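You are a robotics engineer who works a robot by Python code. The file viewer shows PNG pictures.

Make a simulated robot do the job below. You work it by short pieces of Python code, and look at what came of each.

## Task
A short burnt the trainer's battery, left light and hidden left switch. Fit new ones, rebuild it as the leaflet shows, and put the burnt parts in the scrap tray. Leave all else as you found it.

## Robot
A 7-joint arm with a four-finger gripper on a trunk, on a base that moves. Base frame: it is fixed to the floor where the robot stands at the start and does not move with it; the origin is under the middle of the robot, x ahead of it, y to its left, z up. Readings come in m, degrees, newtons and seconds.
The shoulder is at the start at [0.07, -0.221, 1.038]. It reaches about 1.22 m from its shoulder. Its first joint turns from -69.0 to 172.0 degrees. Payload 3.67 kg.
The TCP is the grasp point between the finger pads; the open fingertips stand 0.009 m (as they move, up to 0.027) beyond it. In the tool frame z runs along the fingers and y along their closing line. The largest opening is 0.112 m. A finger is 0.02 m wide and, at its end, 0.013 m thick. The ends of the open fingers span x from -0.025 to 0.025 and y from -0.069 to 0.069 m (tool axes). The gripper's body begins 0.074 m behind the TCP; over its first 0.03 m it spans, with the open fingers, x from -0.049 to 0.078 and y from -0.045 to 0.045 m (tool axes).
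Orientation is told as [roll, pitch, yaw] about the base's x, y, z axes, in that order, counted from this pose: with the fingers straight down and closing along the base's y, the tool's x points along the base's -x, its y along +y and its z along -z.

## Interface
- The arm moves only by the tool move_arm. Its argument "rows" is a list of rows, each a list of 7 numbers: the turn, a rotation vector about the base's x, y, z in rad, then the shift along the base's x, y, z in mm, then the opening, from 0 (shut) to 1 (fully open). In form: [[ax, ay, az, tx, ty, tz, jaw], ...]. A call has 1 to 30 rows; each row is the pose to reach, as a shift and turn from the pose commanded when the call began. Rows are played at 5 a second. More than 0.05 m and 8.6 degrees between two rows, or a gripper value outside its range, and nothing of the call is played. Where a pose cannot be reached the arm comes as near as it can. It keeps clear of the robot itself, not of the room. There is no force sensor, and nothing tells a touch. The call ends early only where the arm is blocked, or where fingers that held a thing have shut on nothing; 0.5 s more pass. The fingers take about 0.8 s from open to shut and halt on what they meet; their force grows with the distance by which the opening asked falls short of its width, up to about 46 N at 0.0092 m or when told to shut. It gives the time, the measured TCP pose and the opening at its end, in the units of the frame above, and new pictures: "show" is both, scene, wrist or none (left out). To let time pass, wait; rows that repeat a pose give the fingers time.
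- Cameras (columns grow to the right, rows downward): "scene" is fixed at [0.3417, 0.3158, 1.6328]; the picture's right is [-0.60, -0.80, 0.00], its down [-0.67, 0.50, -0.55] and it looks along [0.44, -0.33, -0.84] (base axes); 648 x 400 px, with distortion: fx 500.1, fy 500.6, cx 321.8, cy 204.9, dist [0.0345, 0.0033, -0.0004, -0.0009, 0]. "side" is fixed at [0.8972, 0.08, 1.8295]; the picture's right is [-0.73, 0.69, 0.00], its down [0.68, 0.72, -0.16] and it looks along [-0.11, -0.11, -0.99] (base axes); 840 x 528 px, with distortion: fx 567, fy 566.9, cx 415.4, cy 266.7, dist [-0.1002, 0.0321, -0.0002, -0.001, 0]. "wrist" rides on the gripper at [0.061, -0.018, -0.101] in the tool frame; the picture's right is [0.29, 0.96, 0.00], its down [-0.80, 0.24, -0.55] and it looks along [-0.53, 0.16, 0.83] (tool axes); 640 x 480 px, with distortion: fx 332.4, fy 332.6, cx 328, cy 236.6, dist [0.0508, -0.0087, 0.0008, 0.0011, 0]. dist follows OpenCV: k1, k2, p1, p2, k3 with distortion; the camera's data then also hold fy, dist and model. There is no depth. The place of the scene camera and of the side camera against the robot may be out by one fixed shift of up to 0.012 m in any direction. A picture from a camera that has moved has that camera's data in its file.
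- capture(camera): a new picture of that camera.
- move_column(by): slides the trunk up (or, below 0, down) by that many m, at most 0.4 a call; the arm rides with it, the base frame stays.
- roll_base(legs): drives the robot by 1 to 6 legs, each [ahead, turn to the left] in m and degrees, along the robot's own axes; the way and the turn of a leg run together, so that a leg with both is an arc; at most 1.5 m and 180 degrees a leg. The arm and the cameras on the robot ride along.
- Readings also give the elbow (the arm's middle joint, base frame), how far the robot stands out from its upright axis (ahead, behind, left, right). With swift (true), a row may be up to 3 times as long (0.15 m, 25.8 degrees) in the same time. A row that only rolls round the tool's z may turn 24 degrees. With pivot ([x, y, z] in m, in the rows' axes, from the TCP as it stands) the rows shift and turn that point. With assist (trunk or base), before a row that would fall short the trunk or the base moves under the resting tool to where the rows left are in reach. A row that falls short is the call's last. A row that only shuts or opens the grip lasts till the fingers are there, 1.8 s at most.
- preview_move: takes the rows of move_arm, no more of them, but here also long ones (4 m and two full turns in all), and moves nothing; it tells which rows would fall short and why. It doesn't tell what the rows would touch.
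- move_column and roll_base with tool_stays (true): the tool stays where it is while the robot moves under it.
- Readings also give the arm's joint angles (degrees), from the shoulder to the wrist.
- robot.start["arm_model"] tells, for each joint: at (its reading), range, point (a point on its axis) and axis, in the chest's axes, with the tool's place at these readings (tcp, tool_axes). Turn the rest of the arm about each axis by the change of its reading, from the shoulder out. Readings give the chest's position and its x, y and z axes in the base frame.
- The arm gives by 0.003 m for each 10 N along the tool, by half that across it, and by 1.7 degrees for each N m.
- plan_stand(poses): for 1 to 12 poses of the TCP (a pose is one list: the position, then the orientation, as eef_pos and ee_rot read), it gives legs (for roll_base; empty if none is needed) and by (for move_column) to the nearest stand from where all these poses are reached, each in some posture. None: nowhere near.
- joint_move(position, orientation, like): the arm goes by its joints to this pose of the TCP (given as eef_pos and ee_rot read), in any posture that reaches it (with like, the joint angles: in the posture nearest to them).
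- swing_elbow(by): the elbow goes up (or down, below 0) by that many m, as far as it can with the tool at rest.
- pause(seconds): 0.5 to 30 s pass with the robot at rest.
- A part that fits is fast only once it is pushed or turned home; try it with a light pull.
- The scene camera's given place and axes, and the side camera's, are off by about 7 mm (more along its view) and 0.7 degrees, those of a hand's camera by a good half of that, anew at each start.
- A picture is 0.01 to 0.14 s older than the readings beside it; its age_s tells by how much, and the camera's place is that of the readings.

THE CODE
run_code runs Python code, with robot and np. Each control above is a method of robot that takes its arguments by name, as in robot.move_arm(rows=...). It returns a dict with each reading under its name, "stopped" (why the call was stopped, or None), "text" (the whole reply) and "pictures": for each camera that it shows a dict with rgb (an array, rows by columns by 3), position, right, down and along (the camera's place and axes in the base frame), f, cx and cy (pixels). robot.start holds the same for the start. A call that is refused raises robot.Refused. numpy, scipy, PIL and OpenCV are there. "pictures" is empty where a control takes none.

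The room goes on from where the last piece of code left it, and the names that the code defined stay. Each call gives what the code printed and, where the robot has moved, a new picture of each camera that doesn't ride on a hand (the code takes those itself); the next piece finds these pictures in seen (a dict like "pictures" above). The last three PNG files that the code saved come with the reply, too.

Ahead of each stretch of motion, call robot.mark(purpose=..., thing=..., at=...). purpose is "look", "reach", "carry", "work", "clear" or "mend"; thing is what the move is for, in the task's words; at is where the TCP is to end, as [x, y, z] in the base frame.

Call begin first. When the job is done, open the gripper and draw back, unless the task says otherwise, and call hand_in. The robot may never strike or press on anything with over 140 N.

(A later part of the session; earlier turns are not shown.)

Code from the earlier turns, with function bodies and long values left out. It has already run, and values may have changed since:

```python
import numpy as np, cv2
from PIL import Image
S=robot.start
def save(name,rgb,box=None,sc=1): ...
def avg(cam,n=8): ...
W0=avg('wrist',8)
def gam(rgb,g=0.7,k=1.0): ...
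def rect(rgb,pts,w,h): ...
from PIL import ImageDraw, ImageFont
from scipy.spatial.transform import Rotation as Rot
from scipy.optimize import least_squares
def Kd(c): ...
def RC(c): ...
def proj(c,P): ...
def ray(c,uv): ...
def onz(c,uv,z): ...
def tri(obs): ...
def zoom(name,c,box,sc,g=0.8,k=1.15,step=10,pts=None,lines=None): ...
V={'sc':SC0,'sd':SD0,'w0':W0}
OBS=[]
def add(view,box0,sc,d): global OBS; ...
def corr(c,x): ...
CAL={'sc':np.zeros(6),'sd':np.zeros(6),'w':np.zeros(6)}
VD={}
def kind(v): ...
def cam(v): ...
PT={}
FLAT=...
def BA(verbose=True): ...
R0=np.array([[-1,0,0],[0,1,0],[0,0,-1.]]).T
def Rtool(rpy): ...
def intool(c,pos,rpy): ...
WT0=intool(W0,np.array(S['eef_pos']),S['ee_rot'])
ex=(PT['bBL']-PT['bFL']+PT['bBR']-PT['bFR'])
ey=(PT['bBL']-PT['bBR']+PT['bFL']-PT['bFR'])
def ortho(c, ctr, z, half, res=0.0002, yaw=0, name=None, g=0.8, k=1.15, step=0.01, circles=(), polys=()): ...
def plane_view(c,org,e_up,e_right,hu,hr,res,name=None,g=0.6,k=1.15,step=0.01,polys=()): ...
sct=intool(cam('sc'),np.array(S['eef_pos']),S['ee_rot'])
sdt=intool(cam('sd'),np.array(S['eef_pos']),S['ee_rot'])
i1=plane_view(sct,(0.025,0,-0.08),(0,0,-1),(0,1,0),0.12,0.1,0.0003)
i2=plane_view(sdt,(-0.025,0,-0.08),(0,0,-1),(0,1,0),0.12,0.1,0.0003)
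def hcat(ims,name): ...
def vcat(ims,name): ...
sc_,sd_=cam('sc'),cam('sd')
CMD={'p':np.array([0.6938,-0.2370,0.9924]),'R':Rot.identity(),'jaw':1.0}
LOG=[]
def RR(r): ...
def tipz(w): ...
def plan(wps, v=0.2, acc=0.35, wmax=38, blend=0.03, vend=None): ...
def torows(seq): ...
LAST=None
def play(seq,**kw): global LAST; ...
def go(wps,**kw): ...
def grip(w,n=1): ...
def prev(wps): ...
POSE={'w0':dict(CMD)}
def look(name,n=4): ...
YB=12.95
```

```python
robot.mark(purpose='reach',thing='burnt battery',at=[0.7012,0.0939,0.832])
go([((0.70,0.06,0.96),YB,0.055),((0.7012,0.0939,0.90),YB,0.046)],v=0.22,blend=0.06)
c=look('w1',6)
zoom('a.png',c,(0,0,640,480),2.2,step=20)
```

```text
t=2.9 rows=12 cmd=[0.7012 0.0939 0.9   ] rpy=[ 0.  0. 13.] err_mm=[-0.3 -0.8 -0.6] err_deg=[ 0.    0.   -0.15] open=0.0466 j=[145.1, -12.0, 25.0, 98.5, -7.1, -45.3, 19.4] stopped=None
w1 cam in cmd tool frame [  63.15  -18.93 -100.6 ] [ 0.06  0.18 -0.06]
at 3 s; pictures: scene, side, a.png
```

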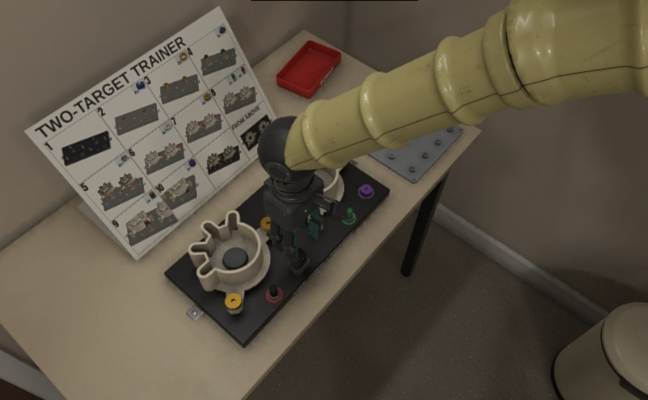

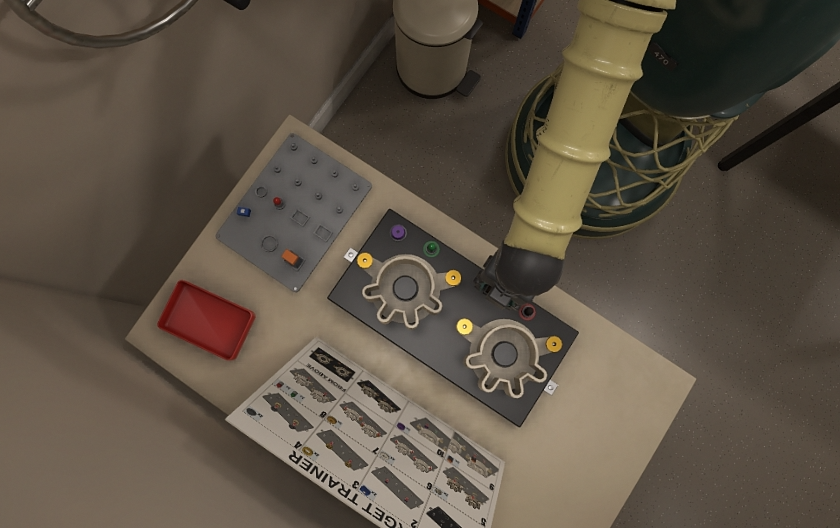

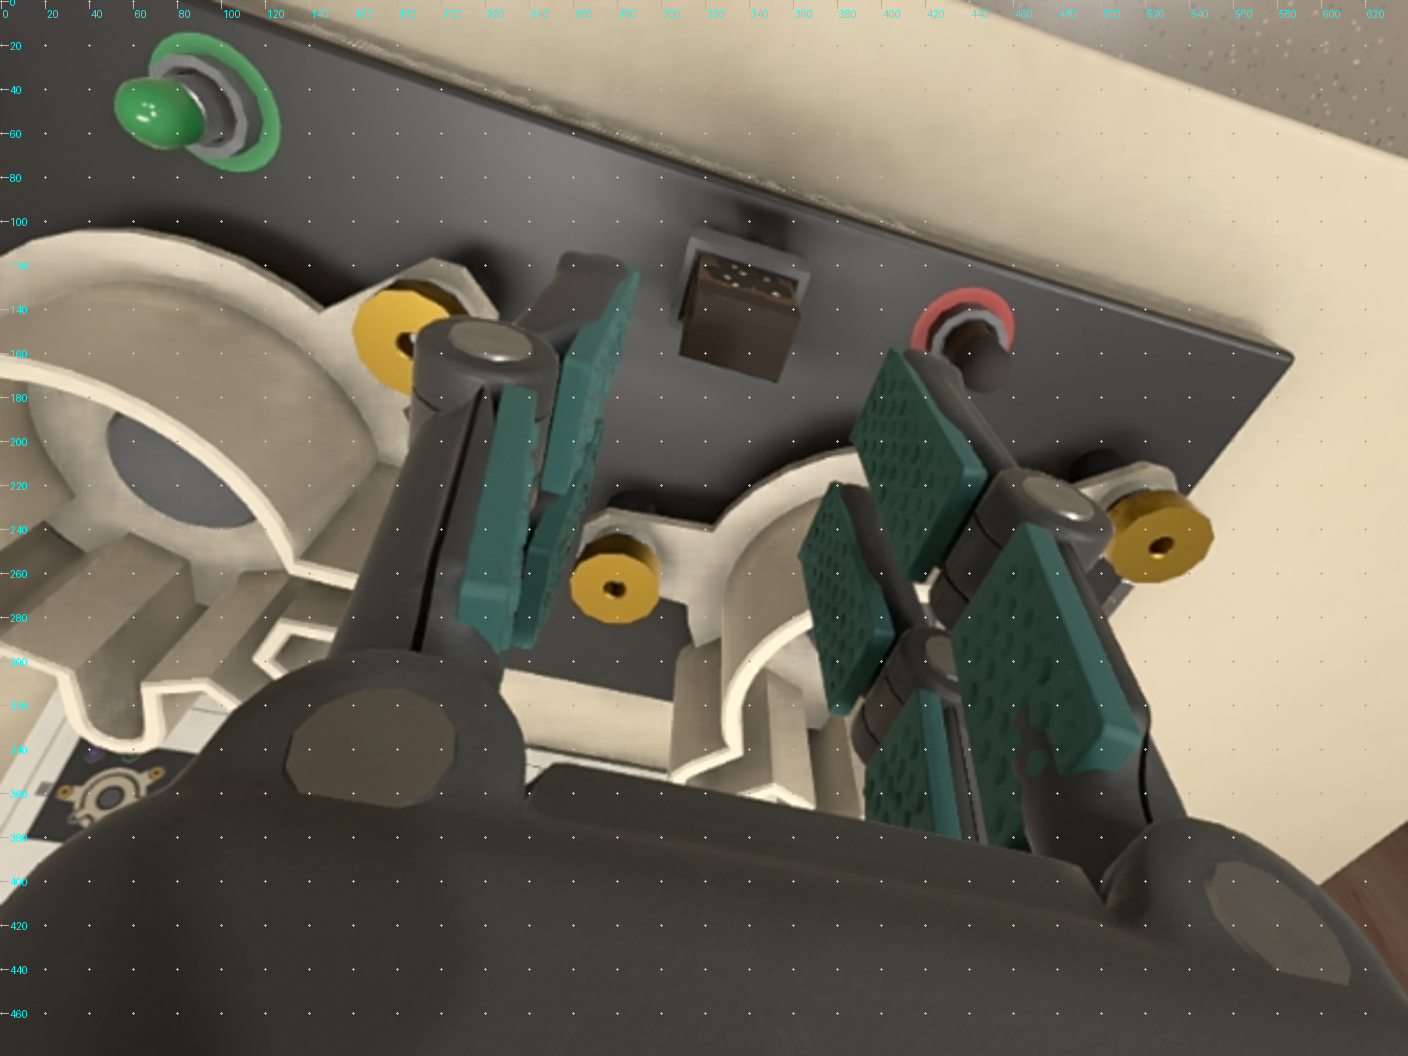

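```python
zoom('a.png',V['w1'],(240,90,480,300),6)
zoom('b.png',V['w1'],(400,110,610,290),6)
zoom('c.png',V['w1'],(30,0,240,200),6)
print(LAST['text'])
```

```text
clock: 2.9
eef_pos: [0.7009, 0.0931, 0.8994]
ee_rot: [0.0, 0.0, 12.8]
opening: 0.0466
joint angles: [145.1, -12.0, 25.0, 98.5, -7.1, -45.3, 19.4]
elbow: [0.3844, -0.0975, 1.4309]
joints allow a turn about the tool's z of: [10.0, -230.0]
trunk travel left (down, up): [-0.486, 0.354]
robot x, y, heading: [-0.001, -0.0004, 0.0]
stands out: [0.77, 0.28, 0.3, 0.301]
chest position: [0.0005, -0.0, 1.0375]
chest axes: [[1.0, 0.0, -0.0001], [0.0, 1.0, 0.0003], [0.0001, -0.0003, 1.0]]
at 3 s; pictures: a.png, b.png, c.png
```

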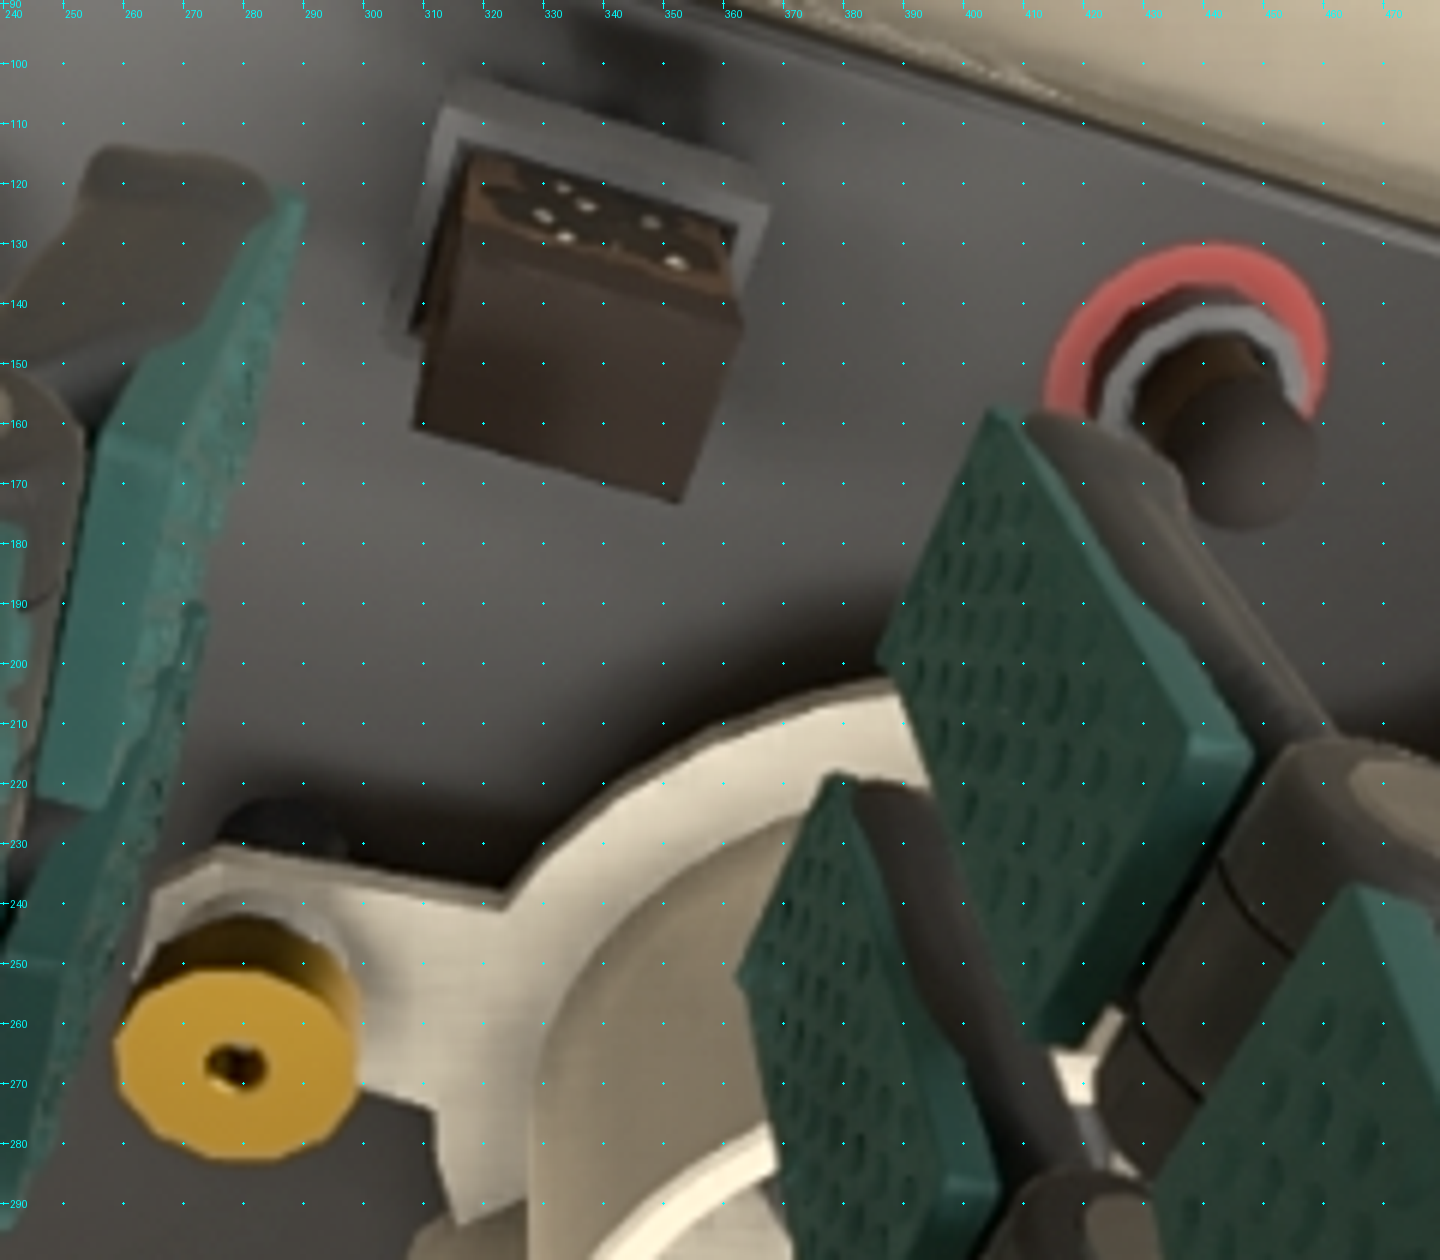

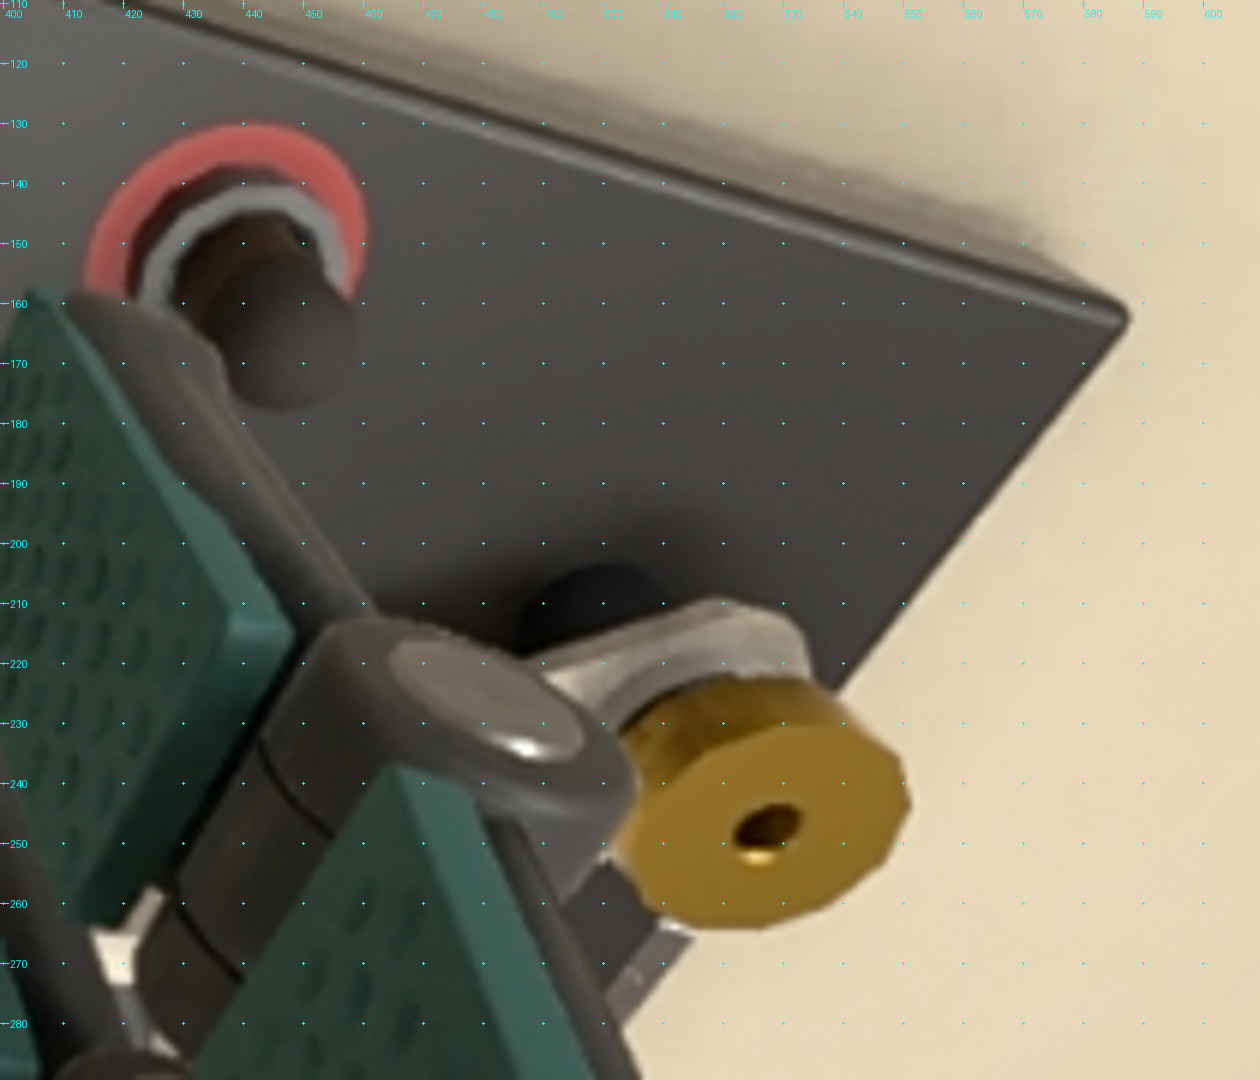

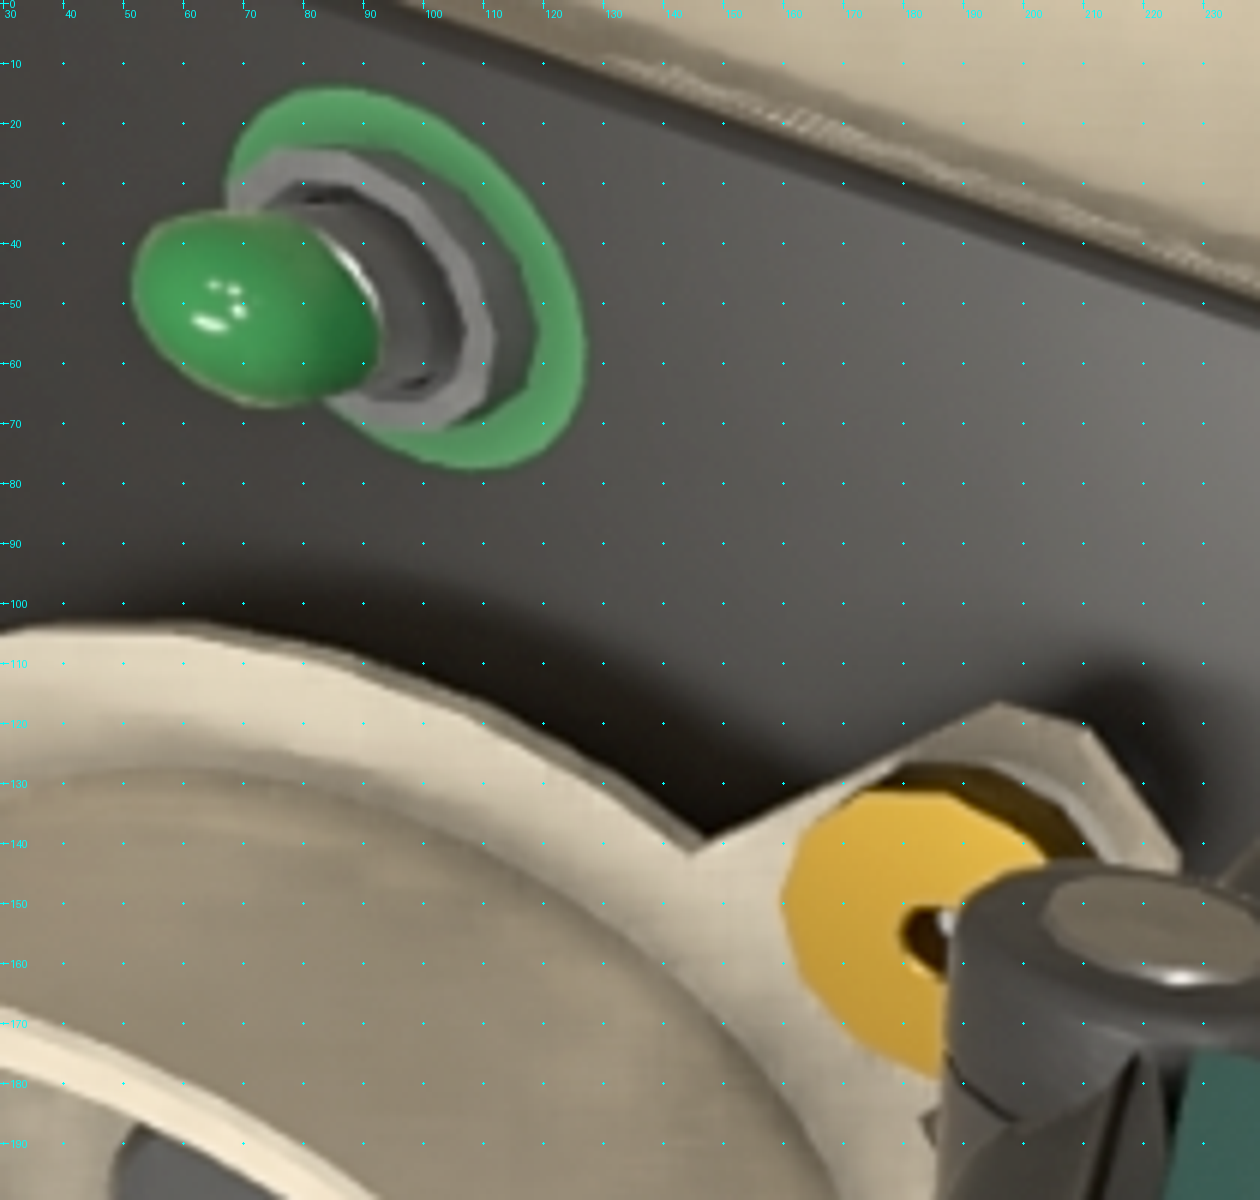

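```python
from scipy.ndimage import map_coordinates, gaussian_filter
WN=dict(WT0); WN['position']=np.array([0.061,-0.018,-0.101])
def fromcmd(c,pose):
    Rt=pose['R'].as_matrix()@R0; q=dict(c); q['position']=pose['p']+Rt@WN['position']
    q['right'],q['down'],q['along']=RC(WN)@Rt.T; return q
RAW={}
for v in('w0','w1'): RAW[v]=V[v]; V[v]=fromcmd(V[v],POSE[v])
def look(name,n=4):
    c=avg('wrist',n); RAW[name]=c; POSE[name]=dict(CMD); POSE[name]['read']={k:v for k,v in LAST.items() if k!='pictures'}; V[name]=fromcmd(c,CMD)
    print(name,'cam reading - cmd',np.round((c['position']-V[name]['position'])*1000,2),np.round(np.degrees(Rot.from_matrix(RC(c).T@RC(V[name])).as_rotvec()),2))
    return cam(name)
def chan(rgb,kind):
    f=rgb.astype(float); r,g,b=f[...,0],f[...,1],f[...,2]
    return {'y':(r+g)/2-b,'r':r-(g+b)/2,'g':g-(r+b)/2,'b':b-(r+g)/2,'l':(r+g+b)/3,'d':-(r+g+b)/3}[kind]
def fitcircle(c,P,r,ch,span=0.003,angs=None,fixr=False,thr=0.35,it=3):
    # edge where channel falls going outwards
    I=gaussian_filter(chan(c['rgb'],ch),0.6); P=np.array(P,float)
    a=np.radians(np.arange(0,360,5) if angs is None else np.array(angs)); U=np.c_[np.cos(a),np.sin(a),0*a]
    for k in range(it):
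        s=np.linspace(-span,span,61); Q=P+U[:,None]*(r+s)[None,:,None]
        uv=proj(c,Q.reshape(-1,3)); val=map_coordinates(I,[uv[:,1],uv[:,0]],order=3,mode='nearest').reshape(len(a),-1)
        g=-np.gradient(val,axis=1); j=g.argmax(1); m=g.max(1); ok=(m>thr*np.percentile(m,80))&(j>0)&(j<60)
        E=Q[np.arange(len(a)),j][ok,:2]
        f=lambda x:np.hypot(*(E-x[:2]).T)-(r if fixr else x[2])
        o=least_squares(f,[P[0],P[1],r],loss='cauchy',f_scale=0.0003,x_scale=0.001); P[:2]=o.x[:2]
        if not fixr: r=o.x[2]
        span=max(span*0.6,0.0012)
    return P,r,int(ok.sum()),float(np.median(abs(o.fun)))
def addc(v,n,r,ch,**kw):
    global OBS
    c=cam(v); P,rr,k,e=fitcircle(c,PT[n],r,ch,**kw); uv=proj(c,P)[0]
    print(v,n,'d',np.round((P-PT[n])[:2]*1000,2),'r',round(rr*1000,2),k,round(e*1000,2),np.round(uv,1))
    OBS=[o for o in OBS if not(o[0]==v and o[1]==n)]+[(v,n,uv)]
addc('w1','nLR',0.015,'y');addc('w1','nLL',0.015,'y',angs=range(-60,190,5));addc('w1','gring',0.016,'g',angs=range(40,240,5));addc('w1','rring',0.016,'r',angs=range(70,290,5))
addc('w1','nRL',0.015,'y',angs=range(160,350,5))
addc('w0','gring',0.016,'g',angs=range(90,310,5))
add('w1',(240,90),6,dict(nLR=(237,1067),ob1=(448,236),ob2=(743,327),ob3=(682,504),ob4=(410,428)))
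add('w1',(400,110),6,dict(nLL=(768,833),bFL=(1134,316)))
OBS.append(('w1','obat',proj(cam('w1'),np.mean([onz(cam('w1'),o[2],0.8214) for o in OBS if o[1] in('ob1','ob2','ob3','ob4')],0))[0]))
FING=[((185,107),.025,-1,.112),((182.5,163),.005,-1,.112),((180.5,188),-.005,-1,.112),((178,232),-.025,-1,.112),((497,197),.025,1,.112),((467.5,239),.005,1,.112),((456,258),-.005,1,.112),((433.5,292),-.025,1,.112)]
z6=lambda X,Y,b=(240,90),s=6:(X/s+b[0]-.5,Y/s+b[1]-.5)
FING+=[(z6(304,193),.025,-1,.0463),(z6(989,408),.025,1,.0463),(z6(876,658),.005,1,.0463),(z6(831,772),-.005,1,.0463),(z6(736,978),-.025,1,.0463),(z6(204,602),-.005,-1,.0463)]
FZ=np.zeros(3)
def BA(verbose=True,sp=.0005,sr=.0012,only=None):
    global FZ
    names=sorted({o[1] for o in OBS if sum(p[1]==o[1] for p in OBS)>=2})
    obs=[o for o in OBS if o[1] in names]
    wv=sorted({o[0] for o in obs if o[0][0]=='w'})
    P0=np.array([PT[n] if n in PT else tri([(cam(v),uv) for v,m,uv in obs if m==n])[0] for n in names])
    idx={n:i for i,n in enumerate(names)}
    views=sorted({o[0] for o in obs})
    by={v:([idx[o[1]] for o in obs if o[0]==v],np.array([o[2] for o in obs if o[0]==v])) for v in views}
    n0=18+6*len(wv)+3
    FP=np.array([[x,s*w/2,tipz(w)] for uv,x,s,w in FING]); FU=np.array([f[0] for f in FING]); FO=np.array([f[3]>.1 for f in FING]); FS=np.array([f[2] for f in FING])
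    def f(x):
        C={'sc':x[:6],'sd':x[6:12],'w':x[12:18]}; P=x[n0:].reshape(-1,3); r=[]
        for v in views:
            c=corr(V[v],C[kind(v)])
            if v in wv: j=wv.index(v); c=corr(c,x[18+6*j:24+6*j])
            r.append(((proj(c,P[by[v][0]])-by[v][1])/(0.4 if v[0]=='w' else 0.3)).ravel())
        fz=x[n0-3:n0]; Fp=FP.copy(); Fp[:,2]+=fz[0]+FO*fz[1]; Fp[:,1]+=FS*fz[2]
        r.append(((proj(corr(WN,C['w']),Fp)-FU)/1.2).ravel()); r.append(fz/np.array([.001,.001,.0005]))
        r.append(x[:6]/np.r_[[.007]*3,[.009]*3]); r.append(x[6:12]/np.r_[[.007]*3,[.009]*3]); r.append(x[12:18]/np.r_[[.003]*3,[.005]*3])
        r.append((x[18:n0-3].reshape(-1,6)/np.r_[[sp]*3,[sr]*3]).ravel())
        for g in FLAT:
            z=np.array([P[idx[n],2] for n in g if n in idx])
            if len(z)>1: r.append((z-z.mean())/0.0003)
        return np.concatenate(r)
    x0=np.r_[CAL['sc'],CAL['sd'],CAL['w'],np.concatenate([VD.get(v,np.zeros(6)) for v in wv]),FZ,P0.ravel()]
    s=least_squares(f,x0,loss='soft_l1',f_scale=2.0,x_scale=0.001)
    x=s.x; CAL['sc'],CAL['sd'],CAL['w']=x[:6],x[6:12],x[12:18]; FZ=x[n0-3:n0]
    for j,v in enumerate(wv): VD[v]=x[18+6*j:24+6*j]
    cov=np.linalg.inv(s.jac.T@s.jac); sg=np.sqrt(np.diag(cov))
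    for n in names: PT[n]=x[n0:].reshape(-1,3)[idx[n]]
    print('cost',s.cost,len(s.fun)-len(x),'FZ',FZ*1000)
    for j,k in enumerate(['sc','sd','w']): print(k,CAL[k][:3]*1000,np.degrees(CAL[k][3:]),'+-',sg[6*j:6*j+3]*1000)
    for v in wv: print(v,np.round(RC(V[v]).T@VD[v][:3]*1000,2),np.round(np.degrees(VD[v][3:]),3),end='; ')
    print()
    if verbose:
        for n in names:
            if only is None or n in only: print(n,PT[n],np.round(sg[n0:].reshape(-1,3)[idx[n]]*1000,1),' '.join(f"{v}:{np.round(proj(cam(v),PT[n])[0]-uv,1)}" for v,m,uv in obs if m==n))
BA()
for z in (PT['obat'][2],):
    q=np.array([onz(cam('w1'),o[2],z) for o in OBS if o[1] in('ob1','ob2','ob3','ob4')]); print(q,q.mean(0),np.linalg.norm(q-np.roll(q,1,0),axis=1))
for uv,x,s,w in FING:
    cc=corr(WN,CAL['w']); print(np.round(proj(cc,[x,s*(w/2+FZ[2]),tipz(w)+FZ[0]+(w>.1)*FZ[1]])[0]-uv,1),end=' ')
```

```text
w1 nLR d [0.66 3.24] r 13.89 68 0.12 [279.1 267.4]
w1 nLL d [0.65 2.24] r 13.62 47 0.1 [527.  247.8]
w1 gring d [0.94 3.18] r 15.45 40 0.04 [97.8 47.4]
w1 rring d [0.88 3.28] r 15.73 37 0.05 [436.8 153.6]
w1 nRL d [0.69 3.3 ] r 13.9 38 0.11 [186.9 157. ]
w0 gring d [1.   1.18] r 15.57 39 0.08 [499.7 188.3]
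cost 29.795402587897673 124 FZ [0.3766 0.4848 0.3969]
sc [ 1.7282  2.0074 -2.514 ] [-0.0035 -0.2864  0.2003] +- [2.7717 2.5958 2.6861]
sd [ 4.091  -1.1526 -9.3057] [-0.27   -0.2138  0.1619] +- [3.7714 3.6381 2.6409]
w [-0.9734 -0.5177 -2.6146] [ 0.3009  0.2038 -0.0395] +- [0.4056 0.711  1.1353]
w0 [ 0.04  0.12 -0.03] [0.024 0.021 0.004]; w1 [-0.01 -0.13 -0.02] [-0.008 -0.011 -0.008]; 
bBL [0.837  0.3059 0.7791] [1.3 1.4 1.6] sd:[0.1 0.1] sc:[ 0.1 -0.1]
bBR [ 0.9331 -0.1123  0.779 ] [1.3 0.9 1.6] sd:[-0.  0.] sc:[ 0.3 -0.4] w0:[0.5 0. ]
bFL [0.6339 0.2593 0.779 ] [0.9 1.2 1.6] sd:[-0.1 -0.4] sc:[-0.2 -0.1] w1:[0.1 0.1]
bFR [ 0.7306 -0.158   0.7791] [0.9 0.7 1.6] sd:[ 0.1 -0. ] sc:[ 0.2 -0.1] w0:[0.1 0.2]
buz [ 0.7522 -0.1104  0.797 ] [0.9 0.7 1.7] sd:[0.2 0.1] sc:[ 0.1 -0. ] w0:[-0.1  0.1]
capL [0.7682 0.1887 0.812 ] [1. 1. 2.] sd:[-0.  -0.1] sc:[-0.1  0. ]
gring [ 0.7272 -0.0452  0.7794] [0.8 0.7 1.6] sd:[-0.1  0.4] sc:[0.  0.1] w1:[ 0.1 -0.1] w0:[-0.3 -0.2]
hole [ 0.9455 -0.2703  0.7655] [1.4 1.1 1.8] sd:[0.2 0. ] sc:[-0.1  0. ] w0:[-0.3  0. ]
nLL [0.693  0.2362 0.8247] [0.8 1.1 1.5] sd:[-0.   0.2] sc:[ 0.1 -0. ] w1:[ 0.  -0.1]
nLR [0.7878 0.1027 0.8248] [1.  0.7 1.6] sd:[-0.1  0.1] sc:[0.1 0. ] w1:[ 0. -0.]
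nRL [0.7415 0.0256 0.8248] [0.8 0.6 1.6] sd:[-0.1  0. ] sc:[ 0. -0.] w0:[-0. -0.] w1:[ 0. -0.]
nRR [ 0.8361 -0.1076  0.8246] [1.  0.7 1.6] sd:[0.1 0. ] sc:[ 0.2 -0.2] w0:[0.1 0.1]
nbat [ 0.9325 -0.2112  0.8083] [1.3 0.9 1.8] sd:[-0.2 -0.3] sc:[-0.1  0.4] w0:[0.1 0.2]
obat [0.6997 0.0956 0.8218] [0.8 0.7 1.9] sd:[ 0.2 -0.4] sc:[-0.2  0.5] w1:[-0.3  0.2]
p01 [ 0.7708 -0.3363  0.7756] [1.1 1.  1.8] sd:[-0.1 -0.1] w0:[ 0.1 -0. ]
p02 [ 0.7593 -0.2867  0.7756] [1.  0.9 1.8] sd:[-0.1 -0.2] w0:[0.2 0. ]
p03 [ 0.7483 -0.2379  0.7756] [1.  0.8 1.8] sd:[0.1 0.1] w0:[-0.1 -0. ]
p11 [ 0.8245 -0.3237  0.7755] [1.2 1.  1.8] sd:[-0.  -0.1] w0:[0.1 0.1]
p12 [ 0.8131 -0.2747  0.7756] [1.1 0.9 1.8] sd:[-0.2 -0.1] w0:[ 0.2 -0. ]
p13 [ 0.8019 -0.2258  0.7756] [1.1 0.8 1.8] sd:[-0.2  0.1] w0:[ 0.1 -0.2]
pBL [ 0.9671 -0.1699  0.7634] [1.4 1.  1.8] sd:[0.  0.2] sc:[0.1 0.1] w0:[-0.1  0. ]
pBR [ 1.0093 -0.3529  0.7634] [1.6 1.4 1.8] sd:[-0.1 -0. ] sc:[-0.   0.1]
pFL [ 0.7264 -0.2244  0.7633] [0.9 0.8 1.8] sd:[ 0.1 -0.4] sc:[-0.2 -0. ] w0:[-0.   0.2]
pFR [ 0.7675 -0.4083  0.7634] [1.3 1.4 1.8] sd:[0.1 0.4] sc:[ 0.4 -0.1]
rring [0.6787 0.1654 0.7793] [0.8 0.9 1.6] sd:[-0.1  0.4] sc:[0.1 0.2] w1:[-0.1 -0.1]
sq1 [ 0.8684 -0.2675  0.7656] [1.2 1.  1.8] sd:[-0.  -0.1] sc:[-0.3 -0.3] w0:[ 0.  -0.4]
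sq2 [ 0.8559 -0.2137  0.7655] [1.2 0.9 1.8] sd:[ 0.2 -0. ] sc:[-0.2 -0.3] w0:[-0.1 -0.2]
sww [ 0.9408 -0.3508  0.7792] [1.5 1.2 1.9] sd:[0.2 0.1] sc:[-0.2  0.3] w0:[-0.5  0.2]
tabL [0.7423 0.298  0.7617] [1.1 1.3 1.8] sd:[ 0.1 -0.1] sc:[-0.  -0.1]
tabR [ 0.8449 -0.1459  0.7618] [1.1 0.8 1.8] sd:[0.  0.1] w0:[-0.  -0.1]
tcorner [ 0.7405 -0.4502  0.7568] [1.3 1.7 2.4] sd:[-0.  -0.1] sc:[-0.1  0. ]
[[0.6938 0.0795 0.8218]
 [0.6877 0.107  0.8218]
 [0.7051 0.1113 0.8218]
 [0.7113 0.0848 0.8218]] [0.6995 0.0957 0.8218] [0.0183 0.0281 0.018  0.0272]
[-0.5 -1.1] [-0.7  0.4] [0.  0.2] [ 0.1 -0.1] [-1.2 -0. ] [0.3 0.5] [-0.4  0.3] [ 0.4 -0.2] [0.4 0.5] [ 0.6 -1. ] [ 0.4 -0. ] [-0.6 -0.1] [ 0.1 -0.3] [1.4 1.1]
at 3 s; pictures: none, as the robot has not moved
```

```python
go([((0.6996,0.0956,0.832),YB,0.042)],v=0.1)
c=look('w2',4)
grip(0.018)
c2=look('w3',4)
hcat([zoom(None,c,(220,90,460,330),3),zoom(None,c2,(220,90,460,330),3)],'a.png')
zoom('b.png',c2,(0,0,640,480),2.2,step=20)
```

```text
t=4.3 rows=5 cmd=[0.6996 0.0956 0.832 ] rpy=[ 0.  0. 13.] err_mm=[ 0.7 -0.4 -0.2] err_deg=[ 0.    0.   -0.25] open=0.0437 j=[140.2, -14.2, 23.4, 99.1, -7.4, -39.4, 19.8] stopped=None
w2 cam reading - cmd [-0.19 -1.19  0.8 ] [ 0.02 -0.12 -0.14]
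t=4.8 rows=1 cmd=[0.6996 0.0956 0.832 ] rpy=[ 0.  0. 13.] err_mm=[ 0.9 -0.5 -0.5] err_deg=[ 0.14 -0.17 -0.15] open=0.0264 j=[140.2, -14.2, 23.4, 99.1, -7.4, -39.4, 19.8] stopped=None
w3 cam reading - cmd [-0.09 -1.39  0.5 ] [ 0.02 -0.14 -0.13]
at 5 s; pictures: scene, side, a.png, b.png
```

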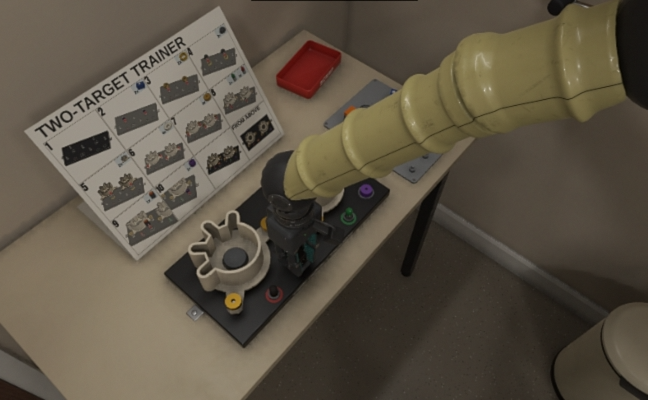

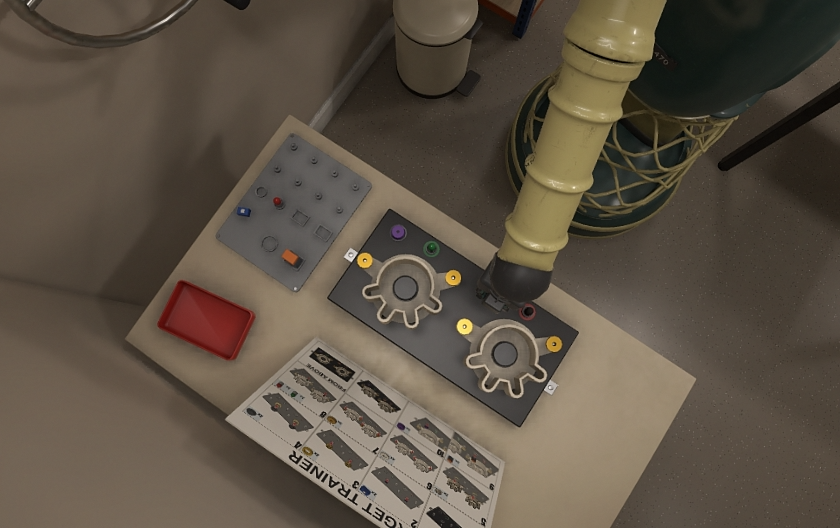

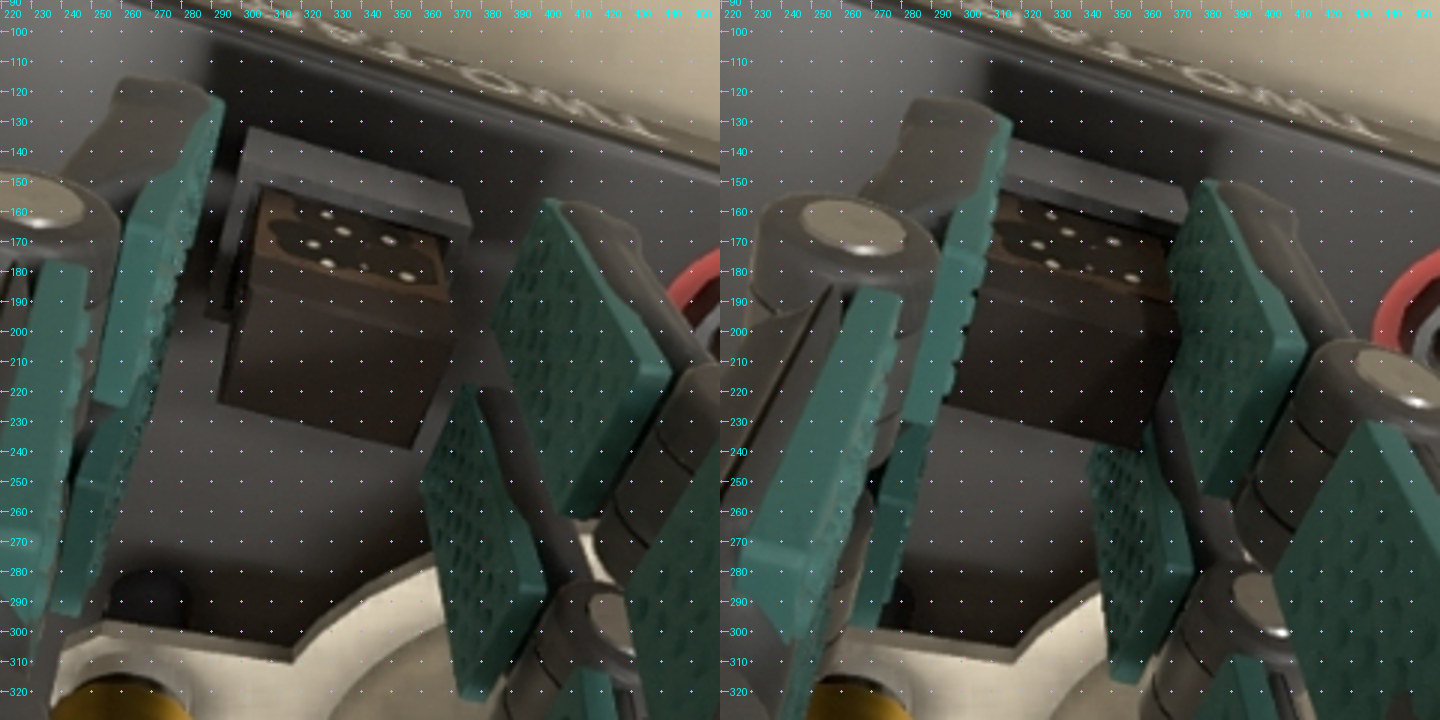

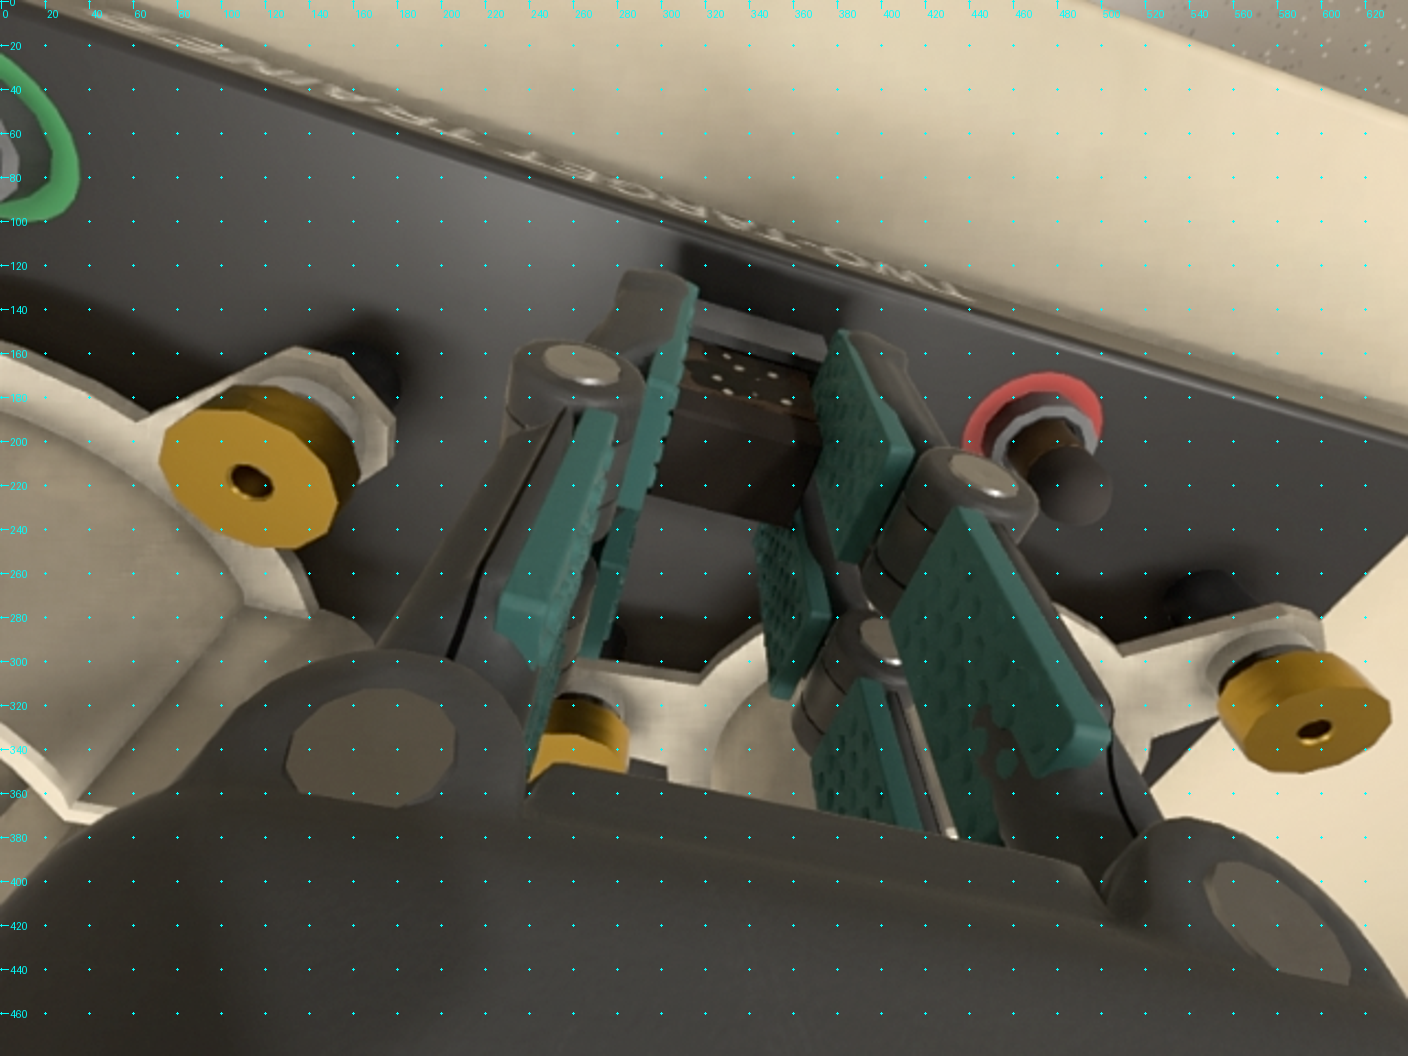

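```python
GB=dict(CMD)
robot.mark(purpose='work',thing='burnt battery',at=[0.6996,0.0956,0.925])
play([(GB['p']+[0,0,dz],CMD['R'],CMD['jaw']) for dz in (.002,.005,.009,.014,.022,.036,.056,.076,.088,.093)])
c=look('w4',6)
zoom('a.png',c,(250,60,450,260),6)
zoom('b.png',c,(0,0,640,480),2.2,step=20)
```

```text
t=7.2 rows=10 cmd=[0.6996 0.0956 0.925 ] rpy=[ 0.  0. 13.] err_mm=[0.  0.2 0. ] err_deg=[ 0.02 -0.1  -0.25] open=0.0264 j=[146.8, -11.7, 25.4, 97.9, -6.4, -47.5, 19.0] stopped=None
w4 cam reading - cmd [-1.99 -0.89  1.4 ] [ 0.07 -0.11 -0.21]
at 7 s; pictures: scene, side, a.png, b.png
```

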